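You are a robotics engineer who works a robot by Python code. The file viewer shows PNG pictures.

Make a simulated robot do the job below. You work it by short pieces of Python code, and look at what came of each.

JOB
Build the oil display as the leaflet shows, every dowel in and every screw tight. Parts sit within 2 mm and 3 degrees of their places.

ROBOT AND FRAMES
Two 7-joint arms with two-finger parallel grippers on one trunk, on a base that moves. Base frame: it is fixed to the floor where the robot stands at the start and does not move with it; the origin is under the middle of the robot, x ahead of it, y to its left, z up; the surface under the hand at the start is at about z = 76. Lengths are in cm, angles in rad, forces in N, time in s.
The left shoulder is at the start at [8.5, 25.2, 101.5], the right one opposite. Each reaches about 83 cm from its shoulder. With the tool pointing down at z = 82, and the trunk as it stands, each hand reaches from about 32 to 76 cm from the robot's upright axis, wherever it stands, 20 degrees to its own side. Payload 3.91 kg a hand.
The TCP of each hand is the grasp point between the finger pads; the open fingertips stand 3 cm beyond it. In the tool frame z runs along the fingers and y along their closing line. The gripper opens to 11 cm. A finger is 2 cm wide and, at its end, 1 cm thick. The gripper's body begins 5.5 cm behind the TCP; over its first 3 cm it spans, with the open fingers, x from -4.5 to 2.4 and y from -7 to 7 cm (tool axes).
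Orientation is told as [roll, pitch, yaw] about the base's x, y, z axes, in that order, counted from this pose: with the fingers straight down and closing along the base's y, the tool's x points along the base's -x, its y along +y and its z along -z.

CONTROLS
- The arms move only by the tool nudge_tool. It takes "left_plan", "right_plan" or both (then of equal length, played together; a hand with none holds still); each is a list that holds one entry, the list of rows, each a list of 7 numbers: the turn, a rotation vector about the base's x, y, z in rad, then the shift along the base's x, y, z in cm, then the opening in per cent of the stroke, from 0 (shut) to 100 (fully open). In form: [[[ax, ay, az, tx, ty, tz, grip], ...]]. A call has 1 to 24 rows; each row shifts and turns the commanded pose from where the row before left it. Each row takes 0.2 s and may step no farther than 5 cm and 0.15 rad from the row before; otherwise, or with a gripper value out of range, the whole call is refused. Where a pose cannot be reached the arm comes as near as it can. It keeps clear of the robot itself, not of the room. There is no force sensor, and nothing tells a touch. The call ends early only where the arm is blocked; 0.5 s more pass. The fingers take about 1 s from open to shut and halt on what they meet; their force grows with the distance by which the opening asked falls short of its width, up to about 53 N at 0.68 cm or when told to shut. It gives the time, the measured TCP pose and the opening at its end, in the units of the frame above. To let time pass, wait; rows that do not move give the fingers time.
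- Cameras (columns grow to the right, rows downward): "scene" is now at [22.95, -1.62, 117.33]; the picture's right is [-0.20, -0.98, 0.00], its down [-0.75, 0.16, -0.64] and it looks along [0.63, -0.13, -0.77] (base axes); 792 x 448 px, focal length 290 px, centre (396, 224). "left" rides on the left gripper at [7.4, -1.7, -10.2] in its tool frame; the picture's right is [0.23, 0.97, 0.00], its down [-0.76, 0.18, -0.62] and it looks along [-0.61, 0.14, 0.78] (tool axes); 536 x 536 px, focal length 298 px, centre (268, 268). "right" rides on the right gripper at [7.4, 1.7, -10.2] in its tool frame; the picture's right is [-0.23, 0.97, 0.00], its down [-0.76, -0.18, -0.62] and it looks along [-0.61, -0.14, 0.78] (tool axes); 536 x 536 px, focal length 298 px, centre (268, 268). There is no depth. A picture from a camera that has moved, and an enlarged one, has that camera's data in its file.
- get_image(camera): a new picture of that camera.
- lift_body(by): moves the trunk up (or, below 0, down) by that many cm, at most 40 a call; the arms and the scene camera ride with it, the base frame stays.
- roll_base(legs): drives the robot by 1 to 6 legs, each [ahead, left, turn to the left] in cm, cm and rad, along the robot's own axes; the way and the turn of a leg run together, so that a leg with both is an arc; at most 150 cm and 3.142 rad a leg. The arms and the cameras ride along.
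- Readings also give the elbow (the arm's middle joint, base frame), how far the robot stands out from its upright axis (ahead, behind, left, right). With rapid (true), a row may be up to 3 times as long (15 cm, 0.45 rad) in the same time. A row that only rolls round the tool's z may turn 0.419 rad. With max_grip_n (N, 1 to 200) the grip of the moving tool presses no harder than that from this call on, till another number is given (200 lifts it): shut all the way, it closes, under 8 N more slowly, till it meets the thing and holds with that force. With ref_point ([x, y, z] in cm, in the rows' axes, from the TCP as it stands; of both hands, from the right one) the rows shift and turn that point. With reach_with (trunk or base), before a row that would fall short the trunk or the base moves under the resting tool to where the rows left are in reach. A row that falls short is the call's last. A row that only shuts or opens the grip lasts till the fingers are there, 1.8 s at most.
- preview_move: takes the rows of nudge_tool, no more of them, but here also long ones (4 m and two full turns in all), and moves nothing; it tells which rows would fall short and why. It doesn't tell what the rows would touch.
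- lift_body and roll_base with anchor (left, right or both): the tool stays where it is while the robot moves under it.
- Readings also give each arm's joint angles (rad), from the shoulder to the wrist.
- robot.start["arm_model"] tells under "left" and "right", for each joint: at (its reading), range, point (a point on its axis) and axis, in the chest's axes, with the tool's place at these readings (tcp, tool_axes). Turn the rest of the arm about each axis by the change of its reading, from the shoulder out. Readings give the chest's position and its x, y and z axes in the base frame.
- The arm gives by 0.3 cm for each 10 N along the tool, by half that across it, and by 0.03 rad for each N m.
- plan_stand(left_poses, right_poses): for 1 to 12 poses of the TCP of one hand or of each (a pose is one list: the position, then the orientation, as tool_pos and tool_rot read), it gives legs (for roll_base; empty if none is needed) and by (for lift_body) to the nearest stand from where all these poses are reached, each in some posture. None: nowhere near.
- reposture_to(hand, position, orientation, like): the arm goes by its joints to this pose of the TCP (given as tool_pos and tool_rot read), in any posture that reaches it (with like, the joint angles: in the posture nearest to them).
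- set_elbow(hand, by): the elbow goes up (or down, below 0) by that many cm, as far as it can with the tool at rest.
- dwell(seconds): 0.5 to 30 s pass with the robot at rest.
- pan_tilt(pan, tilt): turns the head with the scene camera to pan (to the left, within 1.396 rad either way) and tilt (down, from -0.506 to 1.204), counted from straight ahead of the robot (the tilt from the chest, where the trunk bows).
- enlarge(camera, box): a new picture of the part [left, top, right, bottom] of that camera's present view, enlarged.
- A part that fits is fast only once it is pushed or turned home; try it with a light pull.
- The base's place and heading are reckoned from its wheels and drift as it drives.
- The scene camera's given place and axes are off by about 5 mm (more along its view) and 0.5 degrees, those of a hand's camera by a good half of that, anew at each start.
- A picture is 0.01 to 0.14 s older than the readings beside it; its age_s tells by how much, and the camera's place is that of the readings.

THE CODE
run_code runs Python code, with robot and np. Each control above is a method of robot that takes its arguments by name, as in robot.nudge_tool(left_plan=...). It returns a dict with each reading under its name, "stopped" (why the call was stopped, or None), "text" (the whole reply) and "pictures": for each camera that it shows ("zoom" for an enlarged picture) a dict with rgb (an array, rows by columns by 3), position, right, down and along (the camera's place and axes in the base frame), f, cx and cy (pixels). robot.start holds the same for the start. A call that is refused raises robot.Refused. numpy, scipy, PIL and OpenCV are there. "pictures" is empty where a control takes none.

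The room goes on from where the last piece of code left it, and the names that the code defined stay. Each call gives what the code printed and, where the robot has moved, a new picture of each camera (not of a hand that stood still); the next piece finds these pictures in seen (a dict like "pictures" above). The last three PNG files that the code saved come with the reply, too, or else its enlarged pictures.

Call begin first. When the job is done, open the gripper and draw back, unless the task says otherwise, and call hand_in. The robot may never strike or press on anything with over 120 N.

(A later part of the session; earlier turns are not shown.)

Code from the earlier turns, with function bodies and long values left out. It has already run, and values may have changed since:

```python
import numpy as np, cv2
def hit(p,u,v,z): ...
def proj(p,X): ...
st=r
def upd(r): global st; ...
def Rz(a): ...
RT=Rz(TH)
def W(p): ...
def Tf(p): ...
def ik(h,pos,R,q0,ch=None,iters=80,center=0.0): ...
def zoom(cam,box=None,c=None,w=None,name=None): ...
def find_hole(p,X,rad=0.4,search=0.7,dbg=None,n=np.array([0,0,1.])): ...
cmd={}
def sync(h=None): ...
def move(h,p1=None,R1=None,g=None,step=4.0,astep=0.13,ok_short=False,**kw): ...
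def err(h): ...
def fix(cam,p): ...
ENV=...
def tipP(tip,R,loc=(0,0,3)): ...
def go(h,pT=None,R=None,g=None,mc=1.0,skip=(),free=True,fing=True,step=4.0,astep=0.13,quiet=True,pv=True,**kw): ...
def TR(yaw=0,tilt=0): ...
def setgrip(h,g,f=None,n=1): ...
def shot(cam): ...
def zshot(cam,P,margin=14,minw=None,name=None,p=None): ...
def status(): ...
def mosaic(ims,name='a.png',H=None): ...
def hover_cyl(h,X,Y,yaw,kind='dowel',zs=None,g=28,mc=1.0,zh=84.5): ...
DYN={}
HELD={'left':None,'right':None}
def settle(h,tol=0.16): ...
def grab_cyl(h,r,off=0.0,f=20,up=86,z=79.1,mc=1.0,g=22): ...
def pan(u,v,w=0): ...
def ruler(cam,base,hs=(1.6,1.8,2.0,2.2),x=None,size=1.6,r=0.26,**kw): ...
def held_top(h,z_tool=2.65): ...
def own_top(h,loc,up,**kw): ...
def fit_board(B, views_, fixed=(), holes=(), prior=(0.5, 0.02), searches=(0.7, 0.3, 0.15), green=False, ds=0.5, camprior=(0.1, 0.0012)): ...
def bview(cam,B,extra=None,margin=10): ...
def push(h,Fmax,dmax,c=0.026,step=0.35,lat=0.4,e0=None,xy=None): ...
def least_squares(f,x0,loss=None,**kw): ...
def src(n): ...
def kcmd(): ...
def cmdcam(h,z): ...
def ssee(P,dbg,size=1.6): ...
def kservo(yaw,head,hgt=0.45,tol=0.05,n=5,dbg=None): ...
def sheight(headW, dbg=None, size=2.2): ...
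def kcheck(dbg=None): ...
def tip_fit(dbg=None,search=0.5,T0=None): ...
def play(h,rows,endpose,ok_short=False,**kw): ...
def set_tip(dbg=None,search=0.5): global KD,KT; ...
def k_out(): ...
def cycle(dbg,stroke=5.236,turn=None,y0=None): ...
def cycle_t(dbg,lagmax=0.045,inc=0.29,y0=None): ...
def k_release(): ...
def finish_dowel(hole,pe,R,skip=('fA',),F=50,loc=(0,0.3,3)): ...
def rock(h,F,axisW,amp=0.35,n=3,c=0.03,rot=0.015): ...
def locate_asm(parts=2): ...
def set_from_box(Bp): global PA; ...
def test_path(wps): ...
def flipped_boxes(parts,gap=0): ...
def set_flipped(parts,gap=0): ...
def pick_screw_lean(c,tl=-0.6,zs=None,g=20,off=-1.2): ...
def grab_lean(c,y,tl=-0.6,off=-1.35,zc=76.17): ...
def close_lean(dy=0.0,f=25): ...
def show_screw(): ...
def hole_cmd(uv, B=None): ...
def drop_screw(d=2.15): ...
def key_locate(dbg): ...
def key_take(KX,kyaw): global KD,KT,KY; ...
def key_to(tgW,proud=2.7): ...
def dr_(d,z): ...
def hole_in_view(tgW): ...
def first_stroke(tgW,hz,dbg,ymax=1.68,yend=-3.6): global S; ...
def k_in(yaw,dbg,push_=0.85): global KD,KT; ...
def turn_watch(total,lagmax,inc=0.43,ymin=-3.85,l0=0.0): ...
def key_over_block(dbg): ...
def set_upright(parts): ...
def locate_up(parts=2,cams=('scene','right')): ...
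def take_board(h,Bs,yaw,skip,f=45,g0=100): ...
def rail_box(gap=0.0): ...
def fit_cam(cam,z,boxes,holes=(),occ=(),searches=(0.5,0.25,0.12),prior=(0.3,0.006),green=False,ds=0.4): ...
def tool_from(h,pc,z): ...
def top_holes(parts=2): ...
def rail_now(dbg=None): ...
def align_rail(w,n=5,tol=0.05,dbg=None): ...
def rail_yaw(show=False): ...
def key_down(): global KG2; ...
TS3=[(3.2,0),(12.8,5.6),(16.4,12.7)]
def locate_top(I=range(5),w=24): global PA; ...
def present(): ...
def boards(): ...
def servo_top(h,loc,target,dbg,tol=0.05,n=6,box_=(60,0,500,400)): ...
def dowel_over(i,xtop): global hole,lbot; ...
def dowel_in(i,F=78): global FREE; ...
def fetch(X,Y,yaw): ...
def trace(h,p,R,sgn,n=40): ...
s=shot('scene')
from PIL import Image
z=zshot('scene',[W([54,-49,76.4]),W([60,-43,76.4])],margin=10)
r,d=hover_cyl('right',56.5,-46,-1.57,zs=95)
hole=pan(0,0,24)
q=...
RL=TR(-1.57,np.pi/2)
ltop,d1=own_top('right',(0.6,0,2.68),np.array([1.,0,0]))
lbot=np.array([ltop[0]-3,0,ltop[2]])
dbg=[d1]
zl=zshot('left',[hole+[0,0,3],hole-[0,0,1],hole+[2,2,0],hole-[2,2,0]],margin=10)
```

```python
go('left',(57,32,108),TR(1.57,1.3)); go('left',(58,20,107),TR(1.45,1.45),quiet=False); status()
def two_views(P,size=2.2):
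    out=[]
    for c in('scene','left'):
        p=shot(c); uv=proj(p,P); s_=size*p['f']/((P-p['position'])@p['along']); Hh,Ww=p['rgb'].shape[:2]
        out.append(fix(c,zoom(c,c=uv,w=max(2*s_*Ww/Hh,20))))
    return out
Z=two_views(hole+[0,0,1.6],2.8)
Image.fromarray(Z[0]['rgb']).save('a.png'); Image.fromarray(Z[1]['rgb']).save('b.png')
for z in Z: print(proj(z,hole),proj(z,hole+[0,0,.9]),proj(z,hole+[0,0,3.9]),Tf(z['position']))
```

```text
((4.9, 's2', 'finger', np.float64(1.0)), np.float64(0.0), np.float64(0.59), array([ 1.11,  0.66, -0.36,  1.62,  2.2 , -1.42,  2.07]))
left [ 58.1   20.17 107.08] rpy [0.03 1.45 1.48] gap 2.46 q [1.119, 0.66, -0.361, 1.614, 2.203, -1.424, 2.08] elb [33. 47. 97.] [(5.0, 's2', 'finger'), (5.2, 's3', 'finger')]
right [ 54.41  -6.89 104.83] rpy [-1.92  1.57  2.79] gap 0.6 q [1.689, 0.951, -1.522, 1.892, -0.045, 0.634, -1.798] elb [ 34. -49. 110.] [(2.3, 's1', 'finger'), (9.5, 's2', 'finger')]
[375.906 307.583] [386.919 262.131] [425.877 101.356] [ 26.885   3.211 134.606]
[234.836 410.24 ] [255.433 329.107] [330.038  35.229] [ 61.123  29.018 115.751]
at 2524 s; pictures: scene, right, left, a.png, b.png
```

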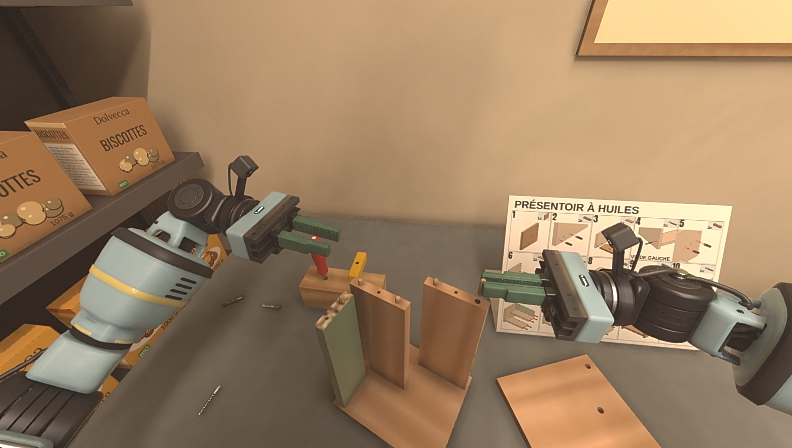

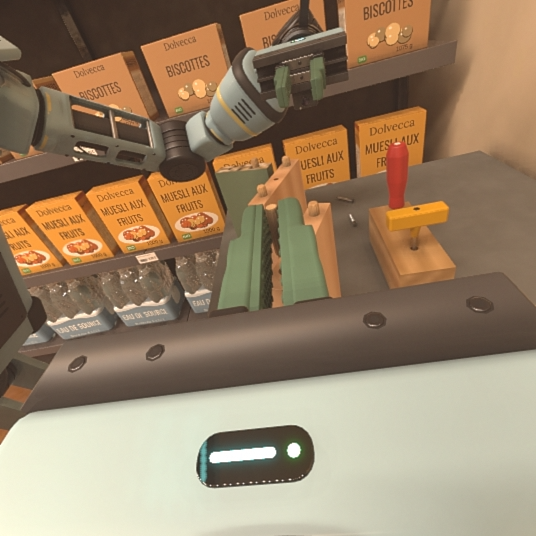

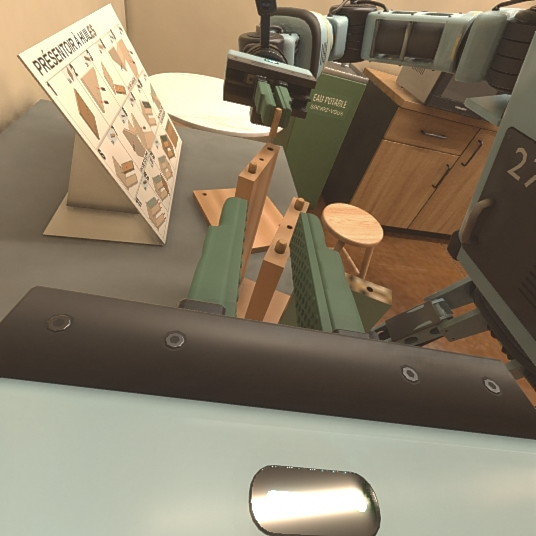

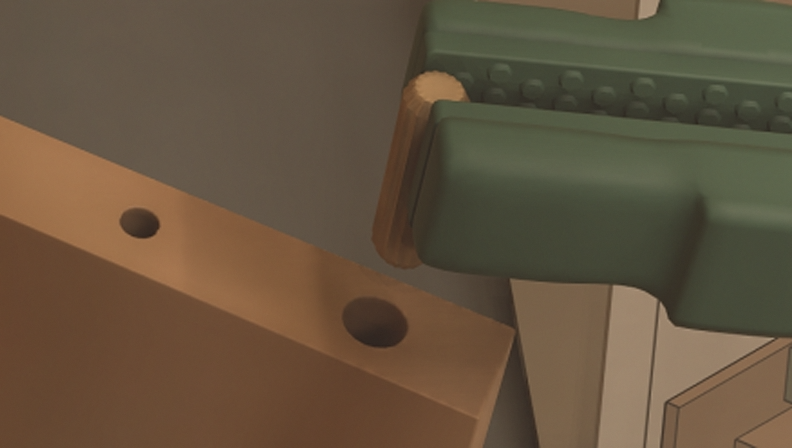

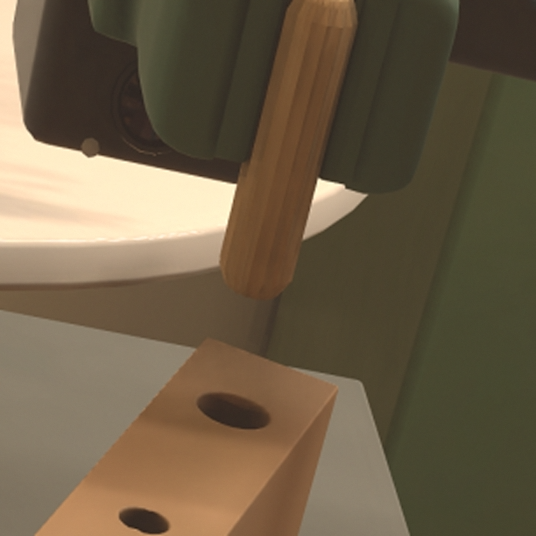

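```python
def rel_tri(Z,ref,uv_ref,uv):
    off=[np.array(a,float)-proj(z,ref) for z,a in zip(Z,uv_ref)]
    s=least_squares(lambda X:np.concatenate([proj(z,ref+X)+o-np.array(b) for z,o,b in zip(Z,off,uv)]),np.zeros(3)); return Tf(s.x),s.fun.round(1)
print(rel_tri(Z,hole,[(375,322),(233,410)],[(401,252),(252,289)]))
print(rel_tri(Z,hole,[(375,322),(233,410)],[(437,86),(326,-6)]))
print([find_hole(z,hole,search=0.6) for z in Z]); print(Tf(cmd['right'][0]), err('right'))
```

```text
(array([ 0.101, -0.132,  1.259]), array([-0.5,  0.9, -0.4, -0.7]))
(array([ 0.123, -0.08 ,  4.254]), array([-1.3,  2.9, -1.2, -2. ]))
[(array([374.988, 322.892]), np.float64(0.8591151846138649), np.float64(1.0068078975320192)), (array([233.813, 411.326]), np.float64(0.8355879692382162), np.float64(1.103220437937389))]
[ 54.324  -6.912 104.842] (array([ 0.08,  0.02, -0.01]), array([-0.   ,  0.   ,  0.002]))
at 2524 s; pictures: none, as the robot has not moved
```

```python
move('right',cmd['right'][0]+W([-0.10,0.13,-0.95]),step=0.5)
Z=two_views(hole+[0,0,1.4],2.8)
Image.fromarray(Z[0]['rgb']).save('a.png'); Image.fromarray(Z[1]['rgb']).save('b.png')
print([proj(z,hole) for z in Z])
```

```text
[array([378.689, 297.68 ]), array([236.991, 394.705])]
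at 2525 s; pictures: scene, right, a.png, b.png
```

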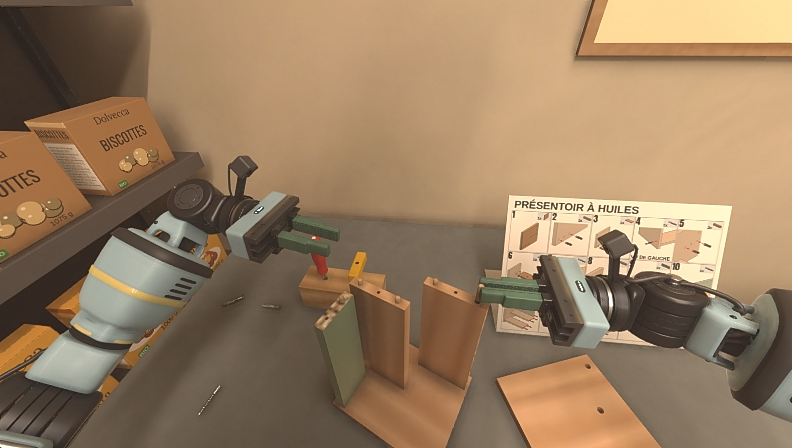

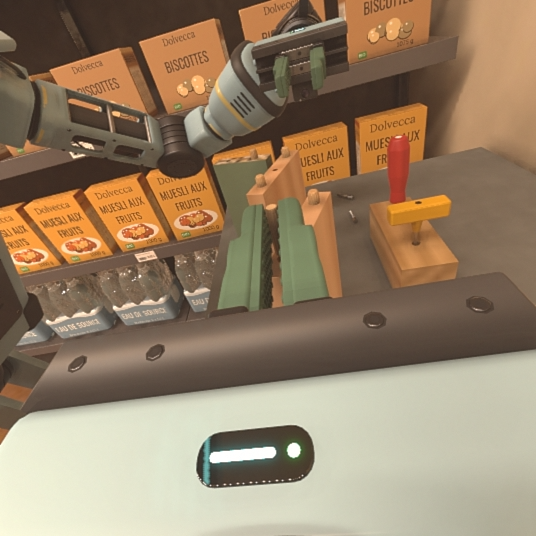

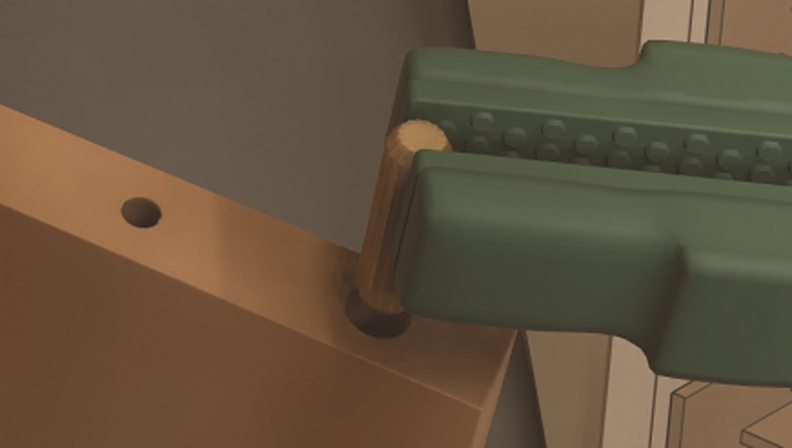

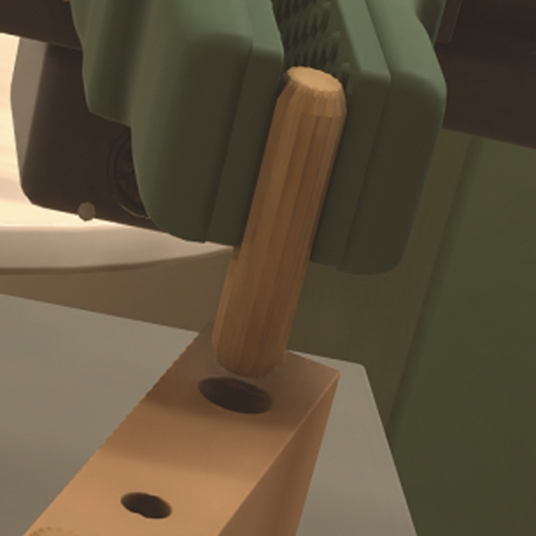

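```python
print(rel_tri(Z,hole,[(378,312),(235,395)],[(418,134),(314,78)]))
print(rel_tri(Z,hole,[(378,312),(235,395)],[(384,298),(245,367)]))
pe=push('right',40,1.35,c=0.018)
Z=two_views(hole+[0,0,1.4],2.8)
Image.fromarray(Z[0]['rgb']).save('a.png'); Image.fromarray(Z[1]['rgb']).save('b.png')
```

```text
(array([0.021, 0.029, 3.343]), array([ 0. , -0.1,  0. ,  0. ]))
(array([-0.032, -0.022,  0.314]), array([-0.2,  0.4, -0.2, -0.3]))
push (N,d,dx,dy) [(2, -0.04, 0.03, 0.02), (-7, 0.48, -0.11, 0.02), (7, 0.56, -0.05, -0.04), (5, 0.95, -0.01, -0.03), (18, 1.07, 0.05, -0.03), (19, 1.38, -0.1, -0.13)]
at 2528 s; pictures: scene, right, a.png, b.png
```

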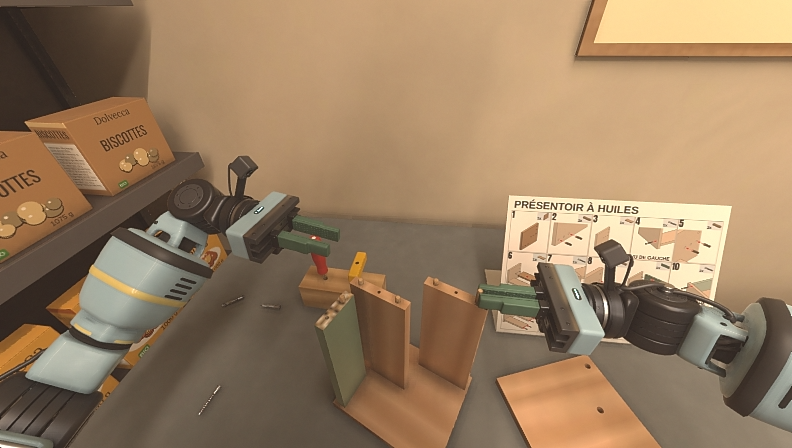

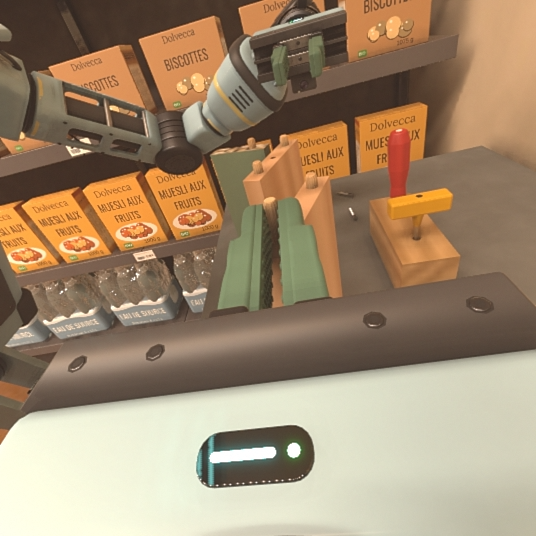

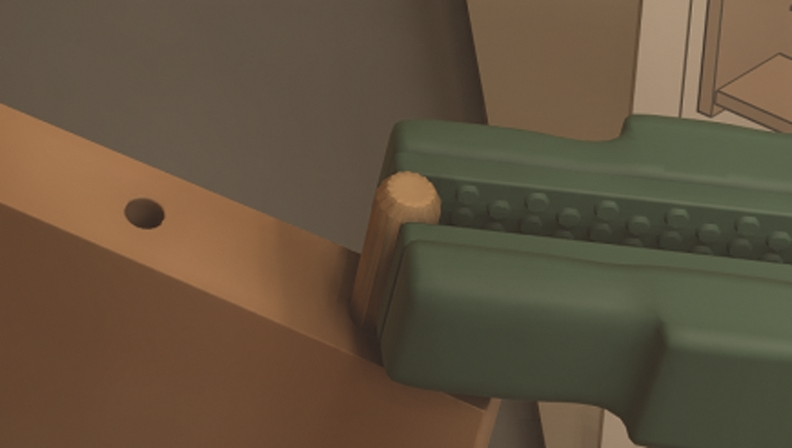

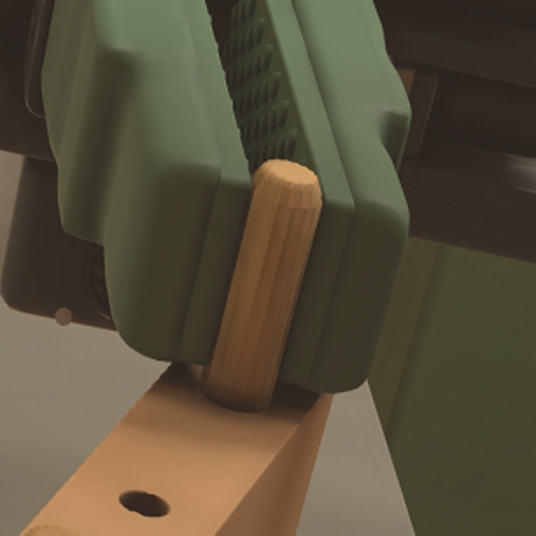

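```python
move('right',pe,step=0.5); setgrip('right',18); move('right',cmd['right'][0]+W([0,-1.5,0.3]),step=1); move('right',cmd['right'][0]+W([0,-3,4]),step=2); sync('right')
go('left',(57,30,108),TR(1.5,1.35))
go('right',(54,-12,113),TR(-1.57,0.8)); setgrip('right',0,f=200)
sk=('fs1','fs2','fs3'); R=TR(-1.57,0.05); loc=(0,0.3,3); top=hole+[0,0,2.35]
go('right',Tf(tipP(top+[0,0,3],R,loc)),R,skip=sk); go('right',Tf(tipP(top+[0,0,0.6],R,loc)),R,skip=sk,step=2); settle('right'); p0=cmd['right'][0].copy()
Z=two_views(hole+[0,0,1.8],2.8)
mosaic([z['rgb'] for z in Z],'a.png',450); status()
```

```text
left [ 57.01  29.86 108.07] rpy [0.01 1.35 1.51] gap 2.46 q [1.094, 0.845, -0.26, 1.566, 2.265, -1.567, 2.049] elb [ 30.  51. 100.] [(11.5, 'rack', 'elbow'), (12.7, 's3', 'finger')]
right [ 53.79  -4.   107.62] rpy [ 0.    0.05 -1.57] gap 0.02 q [2.642, 0.323, -2.063, 1.759, -0.967, 1.204, -0.398] elb [ 40. -32. 135.] [(3.0, 's1', 'finger'), (8.8, 's2', 'finger')]
at 2537 s; pictures: scene, right, left, a.png
```

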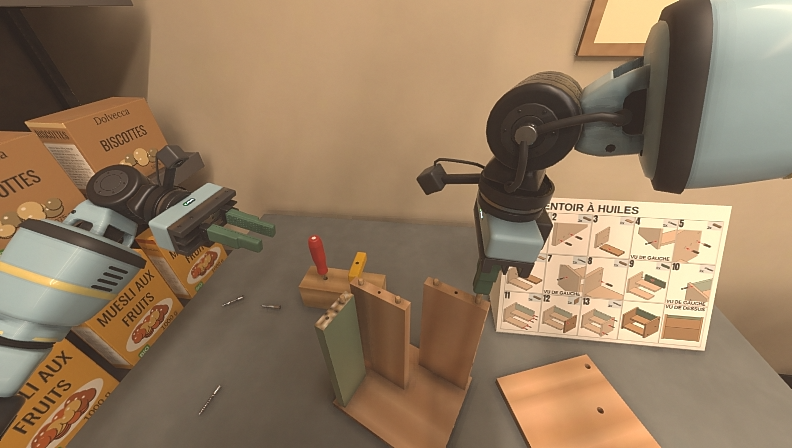

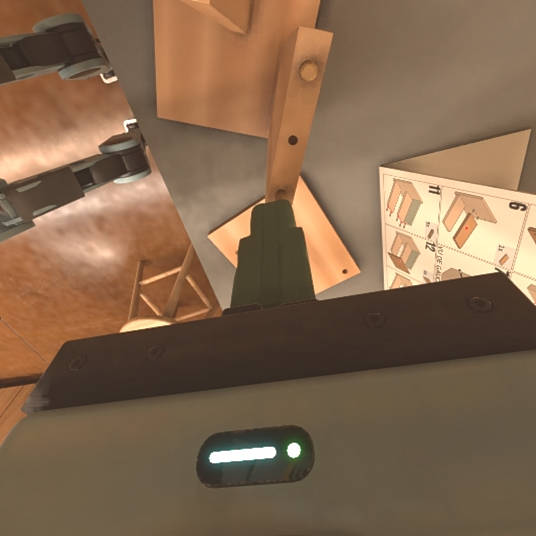

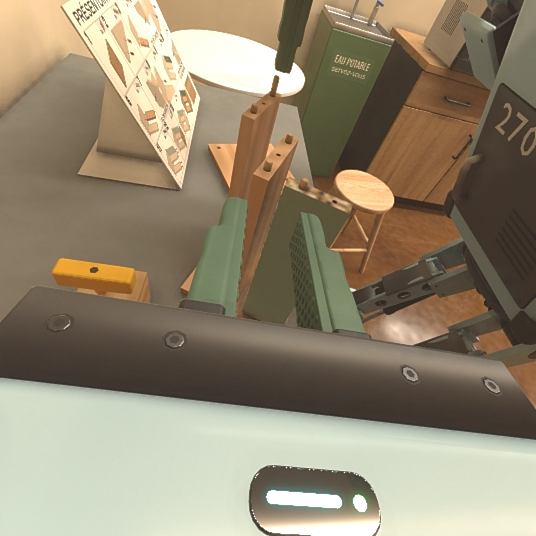

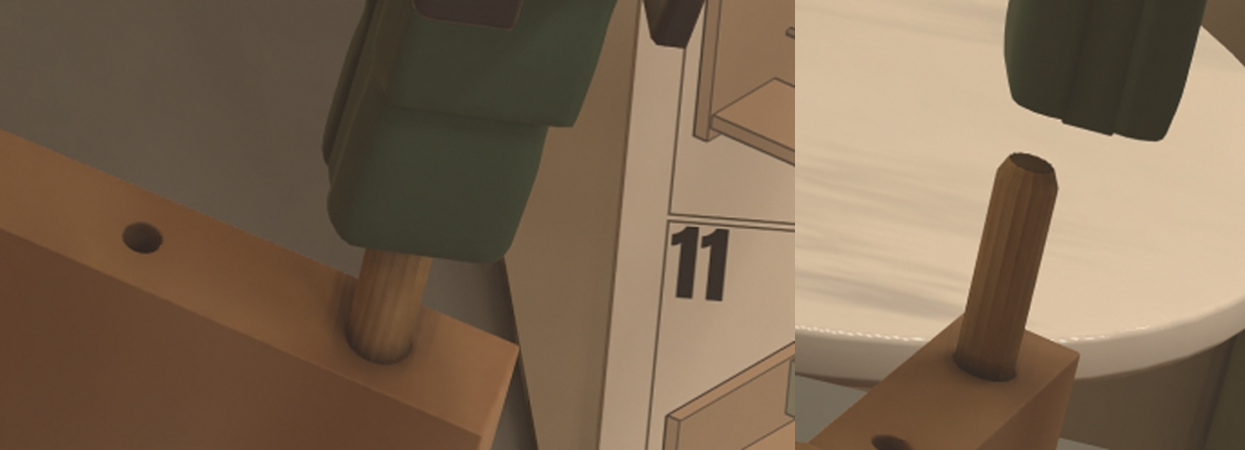

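```python
move('right',cmd['right'][0]+W([0.25,0,0]),step=0.5); p0=cmd['right'][0].copy()
pe=push('right',45,2.4,c=0.03,step=0.45)
Z=two_views(hole+[0,0,1.4],2.8); dbg=[z['rgb'] for z in Z]
mosaic(dbg,'a.png',450)
```

```text
push (N,d,dx,dy) [(-2, 0.06, -0.02, 0.05), (4, 0.3, 0.11, -0.11), (7, 0.67, 0.11, 0.12), (22, 0.67, 0.05, 0.03), (23, 1.09, 0.09, 0.06), (37, 1.12, 0.18, 0.21), (37, 1.36, 0.19, 0.17), (43, 1.42, 0.05, -0.01)]
at 2542 s; pictures: scene, right, a.png
```

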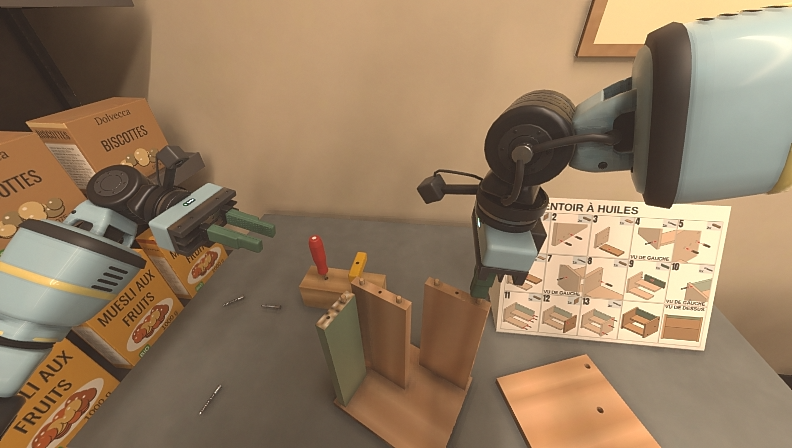

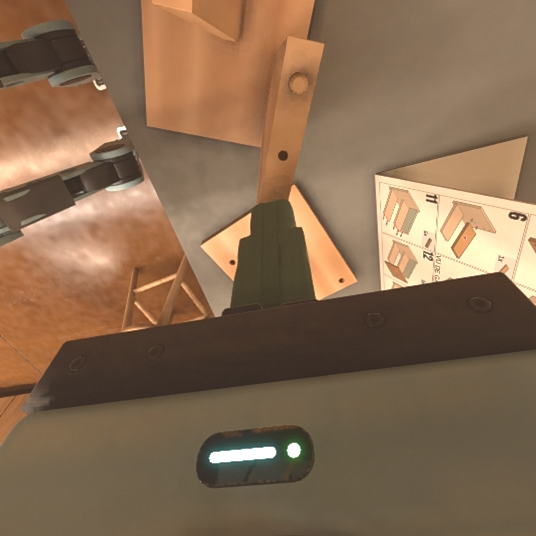

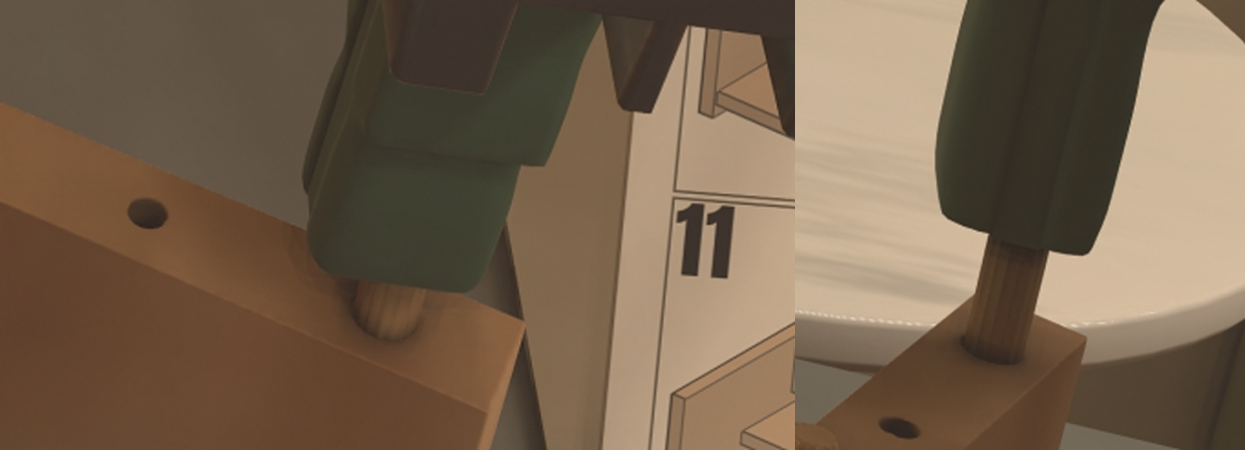

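```python
pe=push('right',78,0.9,c=0.03,step=0.4,e0=[0,0,0],xy=cmd['right'][0].copy()); move('right',np.r_[p0[:2],pe[2]],step=0.5); move('right',p0+[0,0,2.0],step=1)
FREE=[]
go('right',(54,-12,114),TR(-1.57,0.5),g=20)
Z=two_views(hole+[0,0,1.0],2.8); dbg=[z['rgb'] for z in Z]
mosaic(dbg+[ruler('scene',pan(0,0,24),hs=(0.9,1.1,1.3,1.5),x=np.zeros(6),size=1.3)],'a.png',450)
print([proj(z,hole) for z in Z],[proj(z,hole+[0,0,.9]) for z in Z])
```

```text
!! stopped in row 1 (right hand): the arm was blocked; the commanded pose is now the measured one
STOPPED stopped in row 1 (right hand): the arm was blocked; the commanded pose is now the measured one
Traceback (most recent call last):
  File "code257", line 1, in <module>
    pe=push('right',78,0.9,c=0.03,step=0.4,e0=[0,0,0],xy=cmd['right'][0].copy()); move('right',np.r_[p0[:2],pe[2]],step=0.5); move('right',p0+[0,0,2.0],step=1)
  File "code108", line 10, in push
    move(h,cmd[h][0]+dl-[0,0,min(step,(Fmax-F)*c+0.03,dmax-d+0.05)],step=0.25)
    ~~~~^^^^^^^^^^^^^^^^^^^^^^^^^^^^^^^^^^^^^^^^^^^^^^^^^^^^^^^^^^^^^^^^^^^^^^
  File "code26", line 27, in move
    return play(h,rows,(np.array(p1,float),R1),ok_short,**kw)
  File "code142", line 14, in play
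    raise Short(r['text'])
Short: time: 2546.2
left_tool_pos: [62.92, 13.58, 108.14]
left_tool_rot: [0.004, 1.348, 1.233]
left_finger_gap: 2.46
left_joint angles: [1.094, 0.845, -0.26, 1.566, 2.265, -1.567, 2.049]
left_elbow: [42.8, 41.56, 100.03]
right_tool_pos: [51.27, -18.61, 105.34]
right_tool_rot: [0.023, 0.063, -1.839]
right_finger_gap: 0.02
right_joint angles: [2.613, 0.325, -2.094, 1.777, -1.021, 1.141, -0.38]
right_elbow: [30.8, -41.3, 133.75]
right joints allow a turn about the tool's z of: [3.84, -2.793]
trunk travel left (down, up): [-42.4, 9.1]
robot x, y, heading: [8.1, -0.12, -0.273]
stands out: [55.6, 28.1, 56.9, 40.3]
chest position: [11.92, -1.51, 117.07]
chest axes: [[0.8781, -0.2445, -0.4113], [0.2683, 0.9633, 0.0002], [0.3962, -0.1105, 0.9115]]
head pan, tilt: [0.148, 0.651]
stopped in row 1 (right hand): the arm was blocked; the commanded pose is now the measured one
at 2546 s; pictures: scene, right
```

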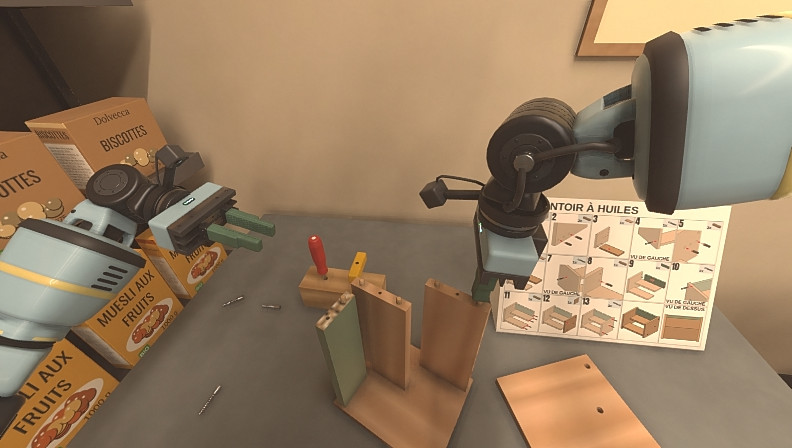

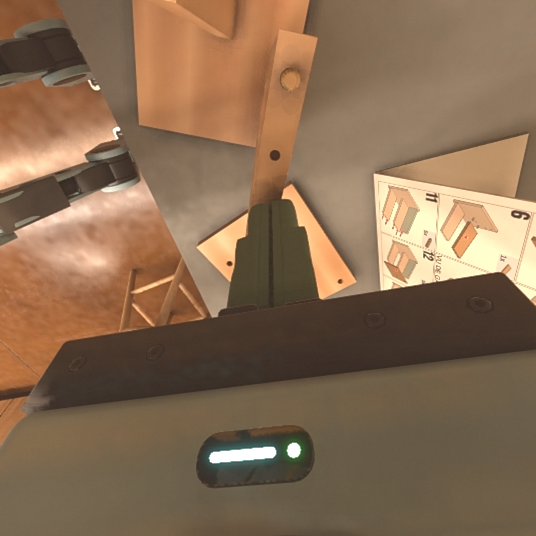

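```python
Z=two_views(hole+[0,0,1.0],2.8); dbg=[z['rgb'] for z in Z]
sync('right'); move('right',cmd['right'][0]+[0,0,3.0],step=1)
FREE=[]
go('right',(54,-12,114),TR(-1.57,0.5),g=20)
Z=two_views(hole+[0,0,1.0],2.8); dbg2=[z['rgb'] for z in Z]
mosaic(dbg,'a.png',450); mosaic(dbg2,'b.png',450)
print([proj(z,hole) for z in Z],[proj(z,hole+[0,0,.9]) for z in Z])
```

```text
[array([385.773, 273.472]), array([246.39 , 369.361])] [array([396.786, 227.622]), array([266.965, 280.861])]
at 2549 s; pictures: scene, right, a.png, b.png
```

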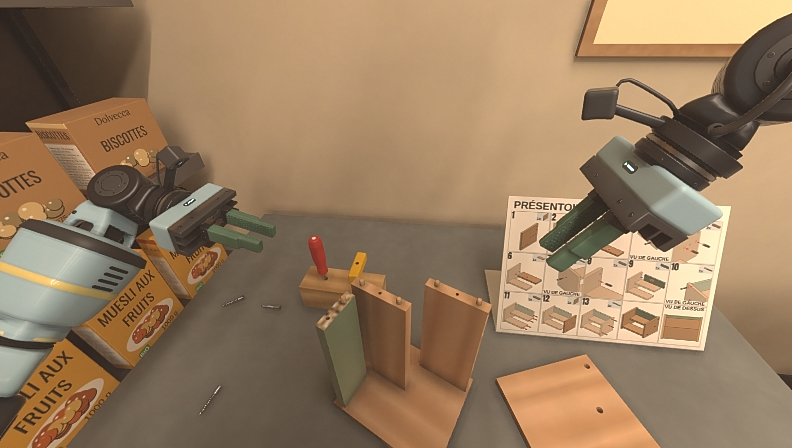

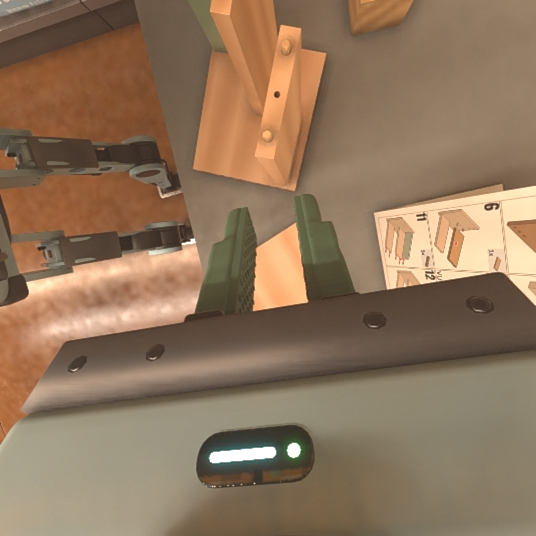

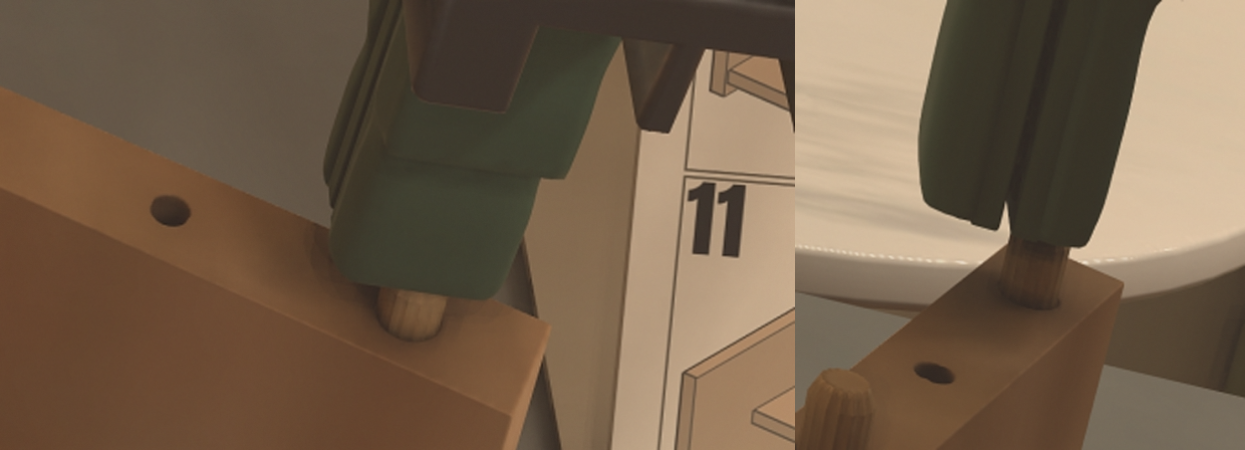

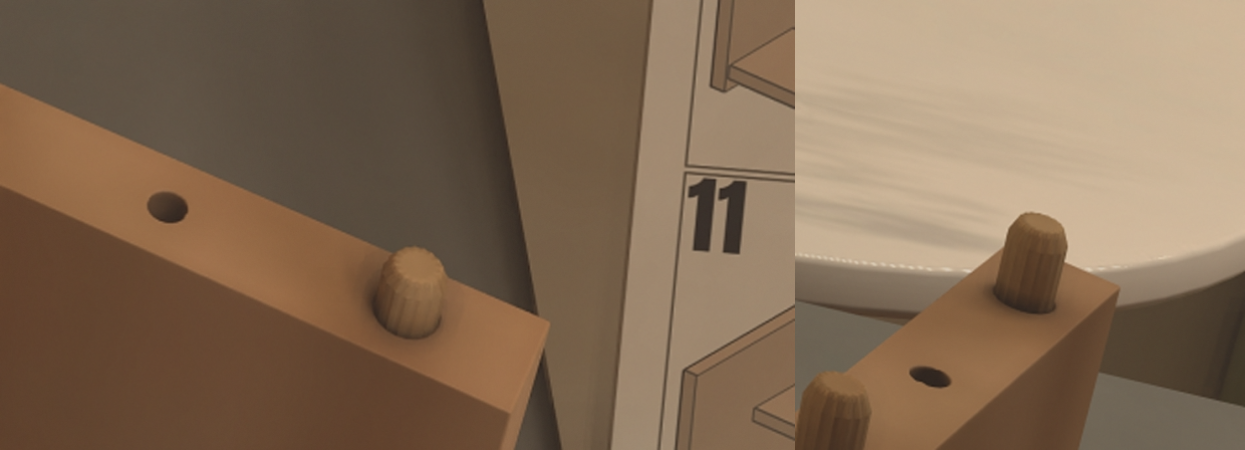

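```python
import types
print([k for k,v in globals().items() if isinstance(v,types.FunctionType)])
ims=locate_up(3,cams=('scene','right'))
print(ENV)
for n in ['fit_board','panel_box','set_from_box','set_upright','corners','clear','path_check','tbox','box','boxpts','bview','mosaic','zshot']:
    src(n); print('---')
```

```text
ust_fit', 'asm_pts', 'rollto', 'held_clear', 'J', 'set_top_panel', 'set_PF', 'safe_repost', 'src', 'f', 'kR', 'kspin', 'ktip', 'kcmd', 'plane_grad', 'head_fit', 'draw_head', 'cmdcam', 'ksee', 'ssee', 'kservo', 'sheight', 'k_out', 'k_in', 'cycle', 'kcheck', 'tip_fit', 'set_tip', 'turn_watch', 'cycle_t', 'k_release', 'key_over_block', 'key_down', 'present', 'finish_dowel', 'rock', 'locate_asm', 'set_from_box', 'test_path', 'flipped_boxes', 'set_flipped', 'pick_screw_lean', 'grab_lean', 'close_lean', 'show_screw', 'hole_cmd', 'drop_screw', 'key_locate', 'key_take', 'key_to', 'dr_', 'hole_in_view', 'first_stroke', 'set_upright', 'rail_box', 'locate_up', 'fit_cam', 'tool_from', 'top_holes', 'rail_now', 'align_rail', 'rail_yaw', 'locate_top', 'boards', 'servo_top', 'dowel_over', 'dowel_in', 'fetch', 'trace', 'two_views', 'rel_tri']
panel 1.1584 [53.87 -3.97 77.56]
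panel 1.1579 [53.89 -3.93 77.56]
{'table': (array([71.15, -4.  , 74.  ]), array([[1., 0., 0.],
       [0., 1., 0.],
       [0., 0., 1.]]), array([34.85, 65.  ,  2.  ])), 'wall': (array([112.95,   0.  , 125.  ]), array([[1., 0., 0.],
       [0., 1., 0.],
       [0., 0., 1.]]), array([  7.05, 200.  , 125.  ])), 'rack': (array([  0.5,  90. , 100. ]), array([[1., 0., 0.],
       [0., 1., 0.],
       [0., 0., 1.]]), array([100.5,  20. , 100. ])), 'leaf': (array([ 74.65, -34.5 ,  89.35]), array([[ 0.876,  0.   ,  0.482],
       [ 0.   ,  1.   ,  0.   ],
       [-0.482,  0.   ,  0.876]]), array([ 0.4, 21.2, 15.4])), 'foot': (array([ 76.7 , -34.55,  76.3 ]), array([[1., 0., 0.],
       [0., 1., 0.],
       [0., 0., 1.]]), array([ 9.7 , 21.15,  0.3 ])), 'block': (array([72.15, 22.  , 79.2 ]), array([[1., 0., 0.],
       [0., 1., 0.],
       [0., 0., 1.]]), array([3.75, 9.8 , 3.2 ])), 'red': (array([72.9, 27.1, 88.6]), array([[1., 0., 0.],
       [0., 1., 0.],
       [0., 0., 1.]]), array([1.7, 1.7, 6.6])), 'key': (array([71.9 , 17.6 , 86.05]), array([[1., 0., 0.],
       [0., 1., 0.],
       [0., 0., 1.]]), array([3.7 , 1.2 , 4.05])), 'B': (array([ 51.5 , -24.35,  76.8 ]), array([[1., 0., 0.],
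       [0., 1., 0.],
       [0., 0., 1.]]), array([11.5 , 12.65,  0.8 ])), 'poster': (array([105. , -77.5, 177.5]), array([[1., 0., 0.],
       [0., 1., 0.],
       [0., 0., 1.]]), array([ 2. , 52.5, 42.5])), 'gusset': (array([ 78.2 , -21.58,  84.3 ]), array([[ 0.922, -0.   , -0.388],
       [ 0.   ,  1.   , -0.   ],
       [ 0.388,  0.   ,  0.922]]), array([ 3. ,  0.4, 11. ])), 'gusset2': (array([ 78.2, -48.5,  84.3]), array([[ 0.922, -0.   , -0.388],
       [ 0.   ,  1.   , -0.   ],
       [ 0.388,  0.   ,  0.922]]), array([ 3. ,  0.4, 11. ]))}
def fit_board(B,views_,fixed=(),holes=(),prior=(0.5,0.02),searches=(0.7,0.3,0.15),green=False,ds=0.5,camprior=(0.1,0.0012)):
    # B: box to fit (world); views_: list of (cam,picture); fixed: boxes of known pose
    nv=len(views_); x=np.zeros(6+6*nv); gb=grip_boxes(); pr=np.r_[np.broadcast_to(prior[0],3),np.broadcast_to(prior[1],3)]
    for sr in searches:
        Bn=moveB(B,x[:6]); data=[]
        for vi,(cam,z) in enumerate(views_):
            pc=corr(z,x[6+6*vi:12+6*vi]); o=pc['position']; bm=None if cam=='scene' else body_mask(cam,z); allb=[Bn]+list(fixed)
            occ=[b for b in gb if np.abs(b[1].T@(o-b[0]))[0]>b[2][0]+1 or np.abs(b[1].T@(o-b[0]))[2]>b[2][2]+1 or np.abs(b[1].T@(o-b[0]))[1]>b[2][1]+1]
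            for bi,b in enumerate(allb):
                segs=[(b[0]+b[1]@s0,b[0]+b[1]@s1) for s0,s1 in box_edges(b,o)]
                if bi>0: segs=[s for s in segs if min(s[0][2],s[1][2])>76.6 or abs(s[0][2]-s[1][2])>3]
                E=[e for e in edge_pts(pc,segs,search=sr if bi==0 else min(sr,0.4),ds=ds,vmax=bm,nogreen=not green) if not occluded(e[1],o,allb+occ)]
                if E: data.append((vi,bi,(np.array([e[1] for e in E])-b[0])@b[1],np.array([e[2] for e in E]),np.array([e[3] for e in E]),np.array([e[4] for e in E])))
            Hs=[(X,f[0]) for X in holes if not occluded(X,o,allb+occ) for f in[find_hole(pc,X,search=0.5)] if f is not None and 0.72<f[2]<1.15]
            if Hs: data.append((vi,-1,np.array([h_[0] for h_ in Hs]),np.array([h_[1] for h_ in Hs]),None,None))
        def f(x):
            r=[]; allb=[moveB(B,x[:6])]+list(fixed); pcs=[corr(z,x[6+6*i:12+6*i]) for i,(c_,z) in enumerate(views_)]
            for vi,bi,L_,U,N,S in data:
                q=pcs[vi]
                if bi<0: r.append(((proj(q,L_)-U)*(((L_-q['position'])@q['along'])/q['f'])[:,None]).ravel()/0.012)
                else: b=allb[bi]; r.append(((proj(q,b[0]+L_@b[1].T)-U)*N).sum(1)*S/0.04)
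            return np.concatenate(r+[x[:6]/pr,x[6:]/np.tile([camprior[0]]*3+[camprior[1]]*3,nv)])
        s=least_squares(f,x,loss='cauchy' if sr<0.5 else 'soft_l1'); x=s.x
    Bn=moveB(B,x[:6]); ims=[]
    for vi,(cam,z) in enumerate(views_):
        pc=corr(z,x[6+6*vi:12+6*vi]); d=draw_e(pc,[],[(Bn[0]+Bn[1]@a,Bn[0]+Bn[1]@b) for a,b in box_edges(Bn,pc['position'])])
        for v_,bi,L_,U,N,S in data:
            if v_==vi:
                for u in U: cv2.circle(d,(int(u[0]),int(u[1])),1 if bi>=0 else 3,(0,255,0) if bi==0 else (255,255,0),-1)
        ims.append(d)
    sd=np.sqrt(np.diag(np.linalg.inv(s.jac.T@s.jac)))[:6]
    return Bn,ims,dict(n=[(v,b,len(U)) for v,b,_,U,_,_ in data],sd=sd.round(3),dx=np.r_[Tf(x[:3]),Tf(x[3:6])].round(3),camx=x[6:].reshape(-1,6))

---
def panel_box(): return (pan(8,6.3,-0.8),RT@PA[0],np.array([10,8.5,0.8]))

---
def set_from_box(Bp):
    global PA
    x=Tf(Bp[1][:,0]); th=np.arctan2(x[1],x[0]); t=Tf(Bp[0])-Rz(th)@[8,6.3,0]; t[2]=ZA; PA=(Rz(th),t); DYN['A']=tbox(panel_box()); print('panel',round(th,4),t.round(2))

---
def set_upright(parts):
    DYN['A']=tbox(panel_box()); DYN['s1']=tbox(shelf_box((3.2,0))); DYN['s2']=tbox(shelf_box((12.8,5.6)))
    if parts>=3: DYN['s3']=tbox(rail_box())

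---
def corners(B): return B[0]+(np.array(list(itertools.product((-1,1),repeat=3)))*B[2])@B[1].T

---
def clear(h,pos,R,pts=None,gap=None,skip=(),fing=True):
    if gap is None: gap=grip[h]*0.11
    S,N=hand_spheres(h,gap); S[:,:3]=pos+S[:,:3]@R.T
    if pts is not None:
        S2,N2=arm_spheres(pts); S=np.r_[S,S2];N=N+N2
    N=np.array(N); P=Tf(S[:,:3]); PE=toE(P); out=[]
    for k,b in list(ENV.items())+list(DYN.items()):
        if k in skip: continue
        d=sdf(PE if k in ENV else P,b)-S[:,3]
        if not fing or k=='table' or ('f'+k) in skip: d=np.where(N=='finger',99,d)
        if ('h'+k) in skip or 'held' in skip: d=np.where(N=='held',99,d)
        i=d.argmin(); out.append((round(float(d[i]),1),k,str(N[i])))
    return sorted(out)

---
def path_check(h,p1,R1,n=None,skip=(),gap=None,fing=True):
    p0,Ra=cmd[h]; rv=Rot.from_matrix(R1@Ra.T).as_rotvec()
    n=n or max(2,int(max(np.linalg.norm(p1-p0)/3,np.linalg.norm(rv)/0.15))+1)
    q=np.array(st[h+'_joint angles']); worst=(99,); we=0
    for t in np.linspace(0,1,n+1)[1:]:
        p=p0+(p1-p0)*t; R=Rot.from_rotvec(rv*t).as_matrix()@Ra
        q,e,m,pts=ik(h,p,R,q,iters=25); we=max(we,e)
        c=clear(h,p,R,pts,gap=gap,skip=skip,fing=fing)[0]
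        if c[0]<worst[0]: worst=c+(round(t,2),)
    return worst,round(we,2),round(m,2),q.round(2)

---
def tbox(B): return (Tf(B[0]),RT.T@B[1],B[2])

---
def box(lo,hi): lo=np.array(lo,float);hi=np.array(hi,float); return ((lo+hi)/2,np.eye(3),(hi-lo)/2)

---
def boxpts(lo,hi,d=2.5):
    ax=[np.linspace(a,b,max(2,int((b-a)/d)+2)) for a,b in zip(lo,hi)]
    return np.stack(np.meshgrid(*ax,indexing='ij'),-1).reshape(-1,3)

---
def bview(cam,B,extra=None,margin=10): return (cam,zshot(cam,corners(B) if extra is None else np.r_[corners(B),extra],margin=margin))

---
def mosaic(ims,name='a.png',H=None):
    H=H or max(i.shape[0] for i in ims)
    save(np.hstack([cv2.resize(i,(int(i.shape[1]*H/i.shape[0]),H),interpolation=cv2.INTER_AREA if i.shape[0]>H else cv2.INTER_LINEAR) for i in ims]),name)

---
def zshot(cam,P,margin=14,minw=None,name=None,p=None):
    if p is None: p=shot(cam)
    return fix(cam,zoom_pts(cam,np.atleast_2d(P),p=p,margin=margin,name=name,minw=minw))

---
at 2549 s; pictures: 4109_zoom.png
```

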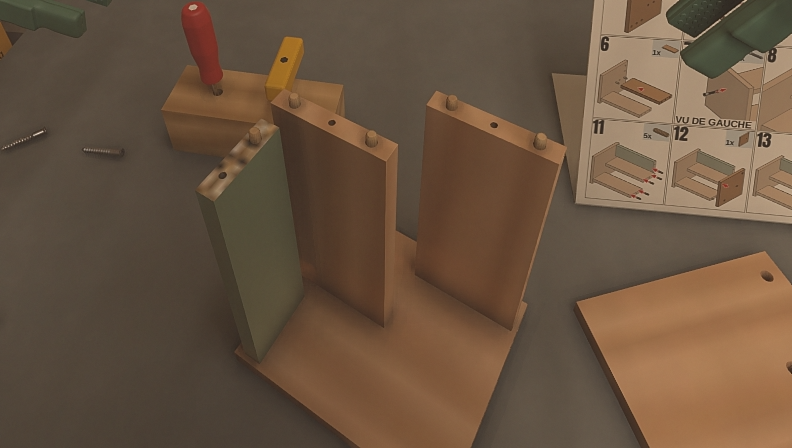

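```python
go('right',(48,-28,104),TR(-1.2,0.1),g=20); 
upd(robot.pan_tilt(pan=-0.65,tilt=0.85)); sync()
s1=shot('scene'); sr=shot('right'); sl=shot('left')
psi=-1.21
Bb=(W([51.4,-24.2,76.78]),RT@Rz(psi),np.array([10,8.5,0.8]))
V=[bview('scene',Bb),('right',sr)]
Bb,ims,inf=fit_board(Bb,V,prior=([1,1,.05],[.002,.002,.1]),camprior=(0.05,0.001),searches=(1.2,0.5,0.2))
print(Tf(Bb[0]),np.arctan2(*Tf(Bb[1][:,0])[[1,0]]),inf); mosaic(ims,'a.png',500); status()
```

```text
[ 51.729 -23.671  76.915] -1.190745788201336 {'n': [(0, 0, 228), (1, 0, 100)], 'sd': array([0.048, 0.048, 0.032, 0.001, 0.001, 0.001]), 'dx': array([ 0.329,  0.529,  0.135, -0.   , -0.002,  0.019]), 'camx': array([[-0.05 , -0.   ,  0.04 , -0.   , -0.001,  0.   ],
       [-0.053, -0.044,  0.1  , -0.   , -0.001, -0.001]])}
left [ 56.95  29.88 108.05] rpy [0.01 1.35 1.51] gap 2.46 q [1.087, 0.843, -0.262, 1.56, 2.264, -1.567, 2.042] elb [ 30.  51. 100.] [(11.3, 'rack', 'elbow'), (12.7, 's3', 'finger')]
right [ 48.07 -28.08 103.66] rpy [-0.   0.1 -1.2] gap 2.21 q [2.573, 1.14, -2.051, 2.131, -1.253, 1.443, -1.026] elb [ 28. -52. 124.] [(19.4, 's1', 'cam'), (23.0, 'B', 'finger')]
at 2553 s; pictures: scene, right, a.png
```

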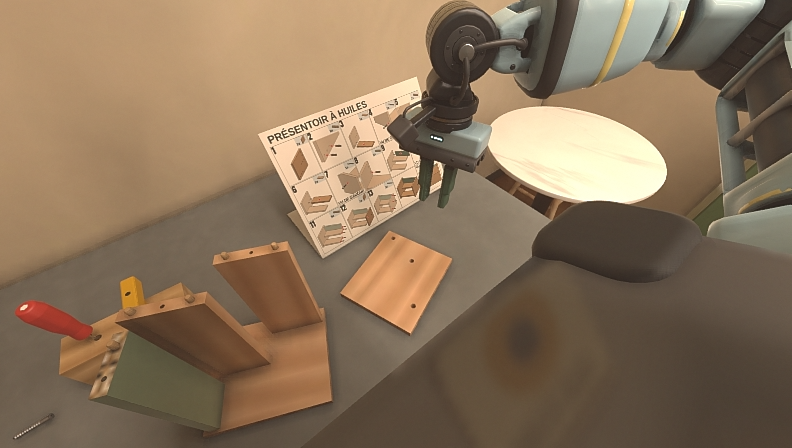

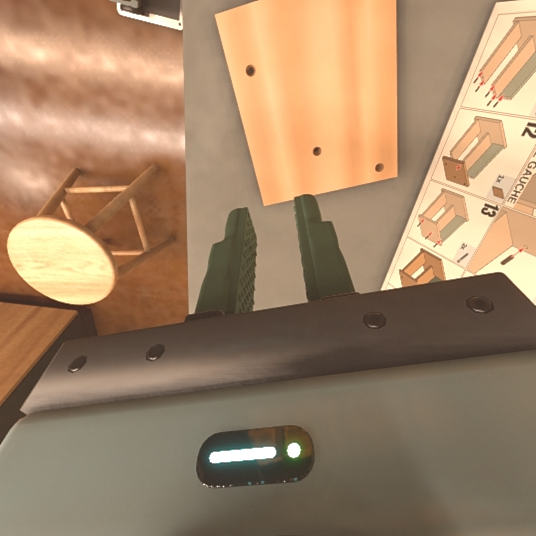

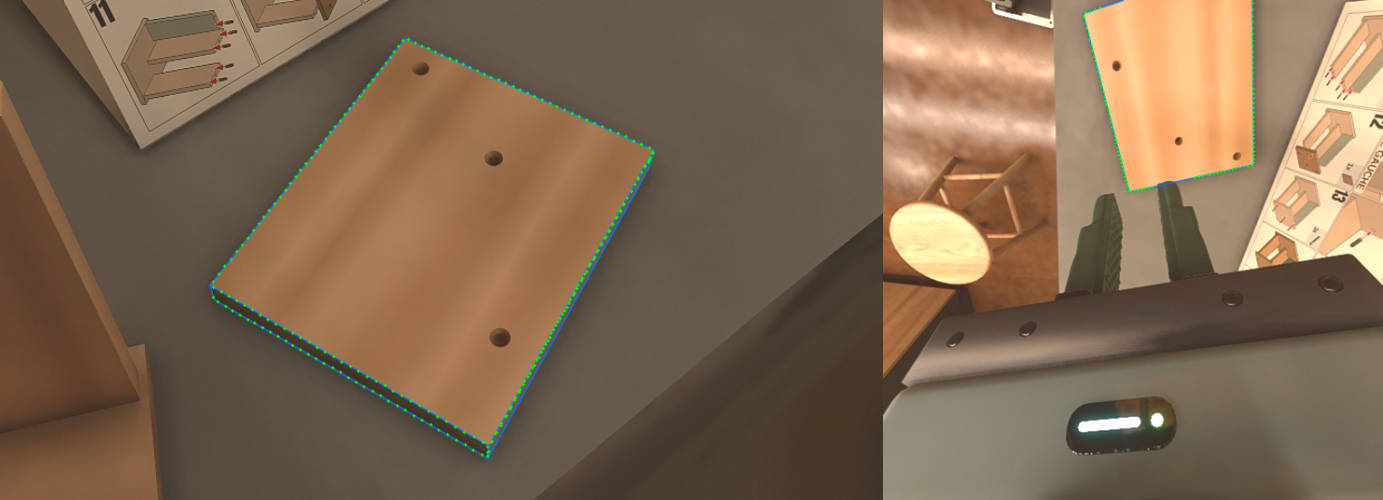

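```python
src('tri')
def rays_tri(L):
    s=least_squares(lambda X:np.concatenate([proj(p,X)-np.array(uv) for p,uv in L]),W([20,-60,60])); return Tf(s.x),s.fun.round(1)
S,res=rays_tri([(sr,(62,259)),(sl,(364,190))]); print('stool',S,res)
for uv in [(8,245),(116,275),(50,216),(80,304)]: print(Tf(hit(sr,*uv,S[2])).round(1))
def bp(B,u,v,w=0.8): return B[0]+B[1]@[u-8,v-6.3,w]
for uv in TS3:
    f=find_hole(V[0][1],bp(Bb,*uv),search=0.6); X=hit(V[0][1],*f[0],Bb[0][2]+.8); print(uv,(Bb[1].T@(X-Bb[0])+[8,6.3,0]).round(2),f[1:])
for v_ in (30,100,200,300): print('edge',Tf(hit(sr,183+v_*0.018,v_,76.1)).round(1))
```

```text
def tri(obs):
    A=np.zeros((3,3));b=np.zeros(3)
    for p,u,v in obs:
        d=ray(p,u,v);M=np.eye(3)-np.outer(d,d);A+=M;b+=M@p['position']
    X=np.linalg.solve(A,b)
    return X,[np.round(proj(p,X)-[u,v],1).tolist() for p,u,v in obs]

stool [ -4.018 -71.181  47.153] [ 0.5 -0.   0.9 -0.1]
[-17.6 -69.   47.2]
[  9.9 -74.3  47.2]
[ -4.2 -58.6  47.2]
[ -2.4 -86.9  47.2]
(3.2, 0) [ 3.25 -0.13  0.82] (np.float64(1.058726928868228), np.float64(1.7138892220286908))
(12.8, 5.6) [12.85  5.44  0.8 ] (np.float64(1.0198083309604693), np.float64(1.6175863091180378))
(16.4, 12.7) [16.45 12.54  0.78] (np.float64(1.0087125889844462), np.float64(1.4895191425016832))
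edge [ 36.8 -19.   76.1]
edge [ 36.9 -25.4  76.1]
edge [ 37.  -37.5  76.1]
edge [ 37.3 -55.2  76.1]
at 2553 s; pictures: none, as the robot has not moved
```

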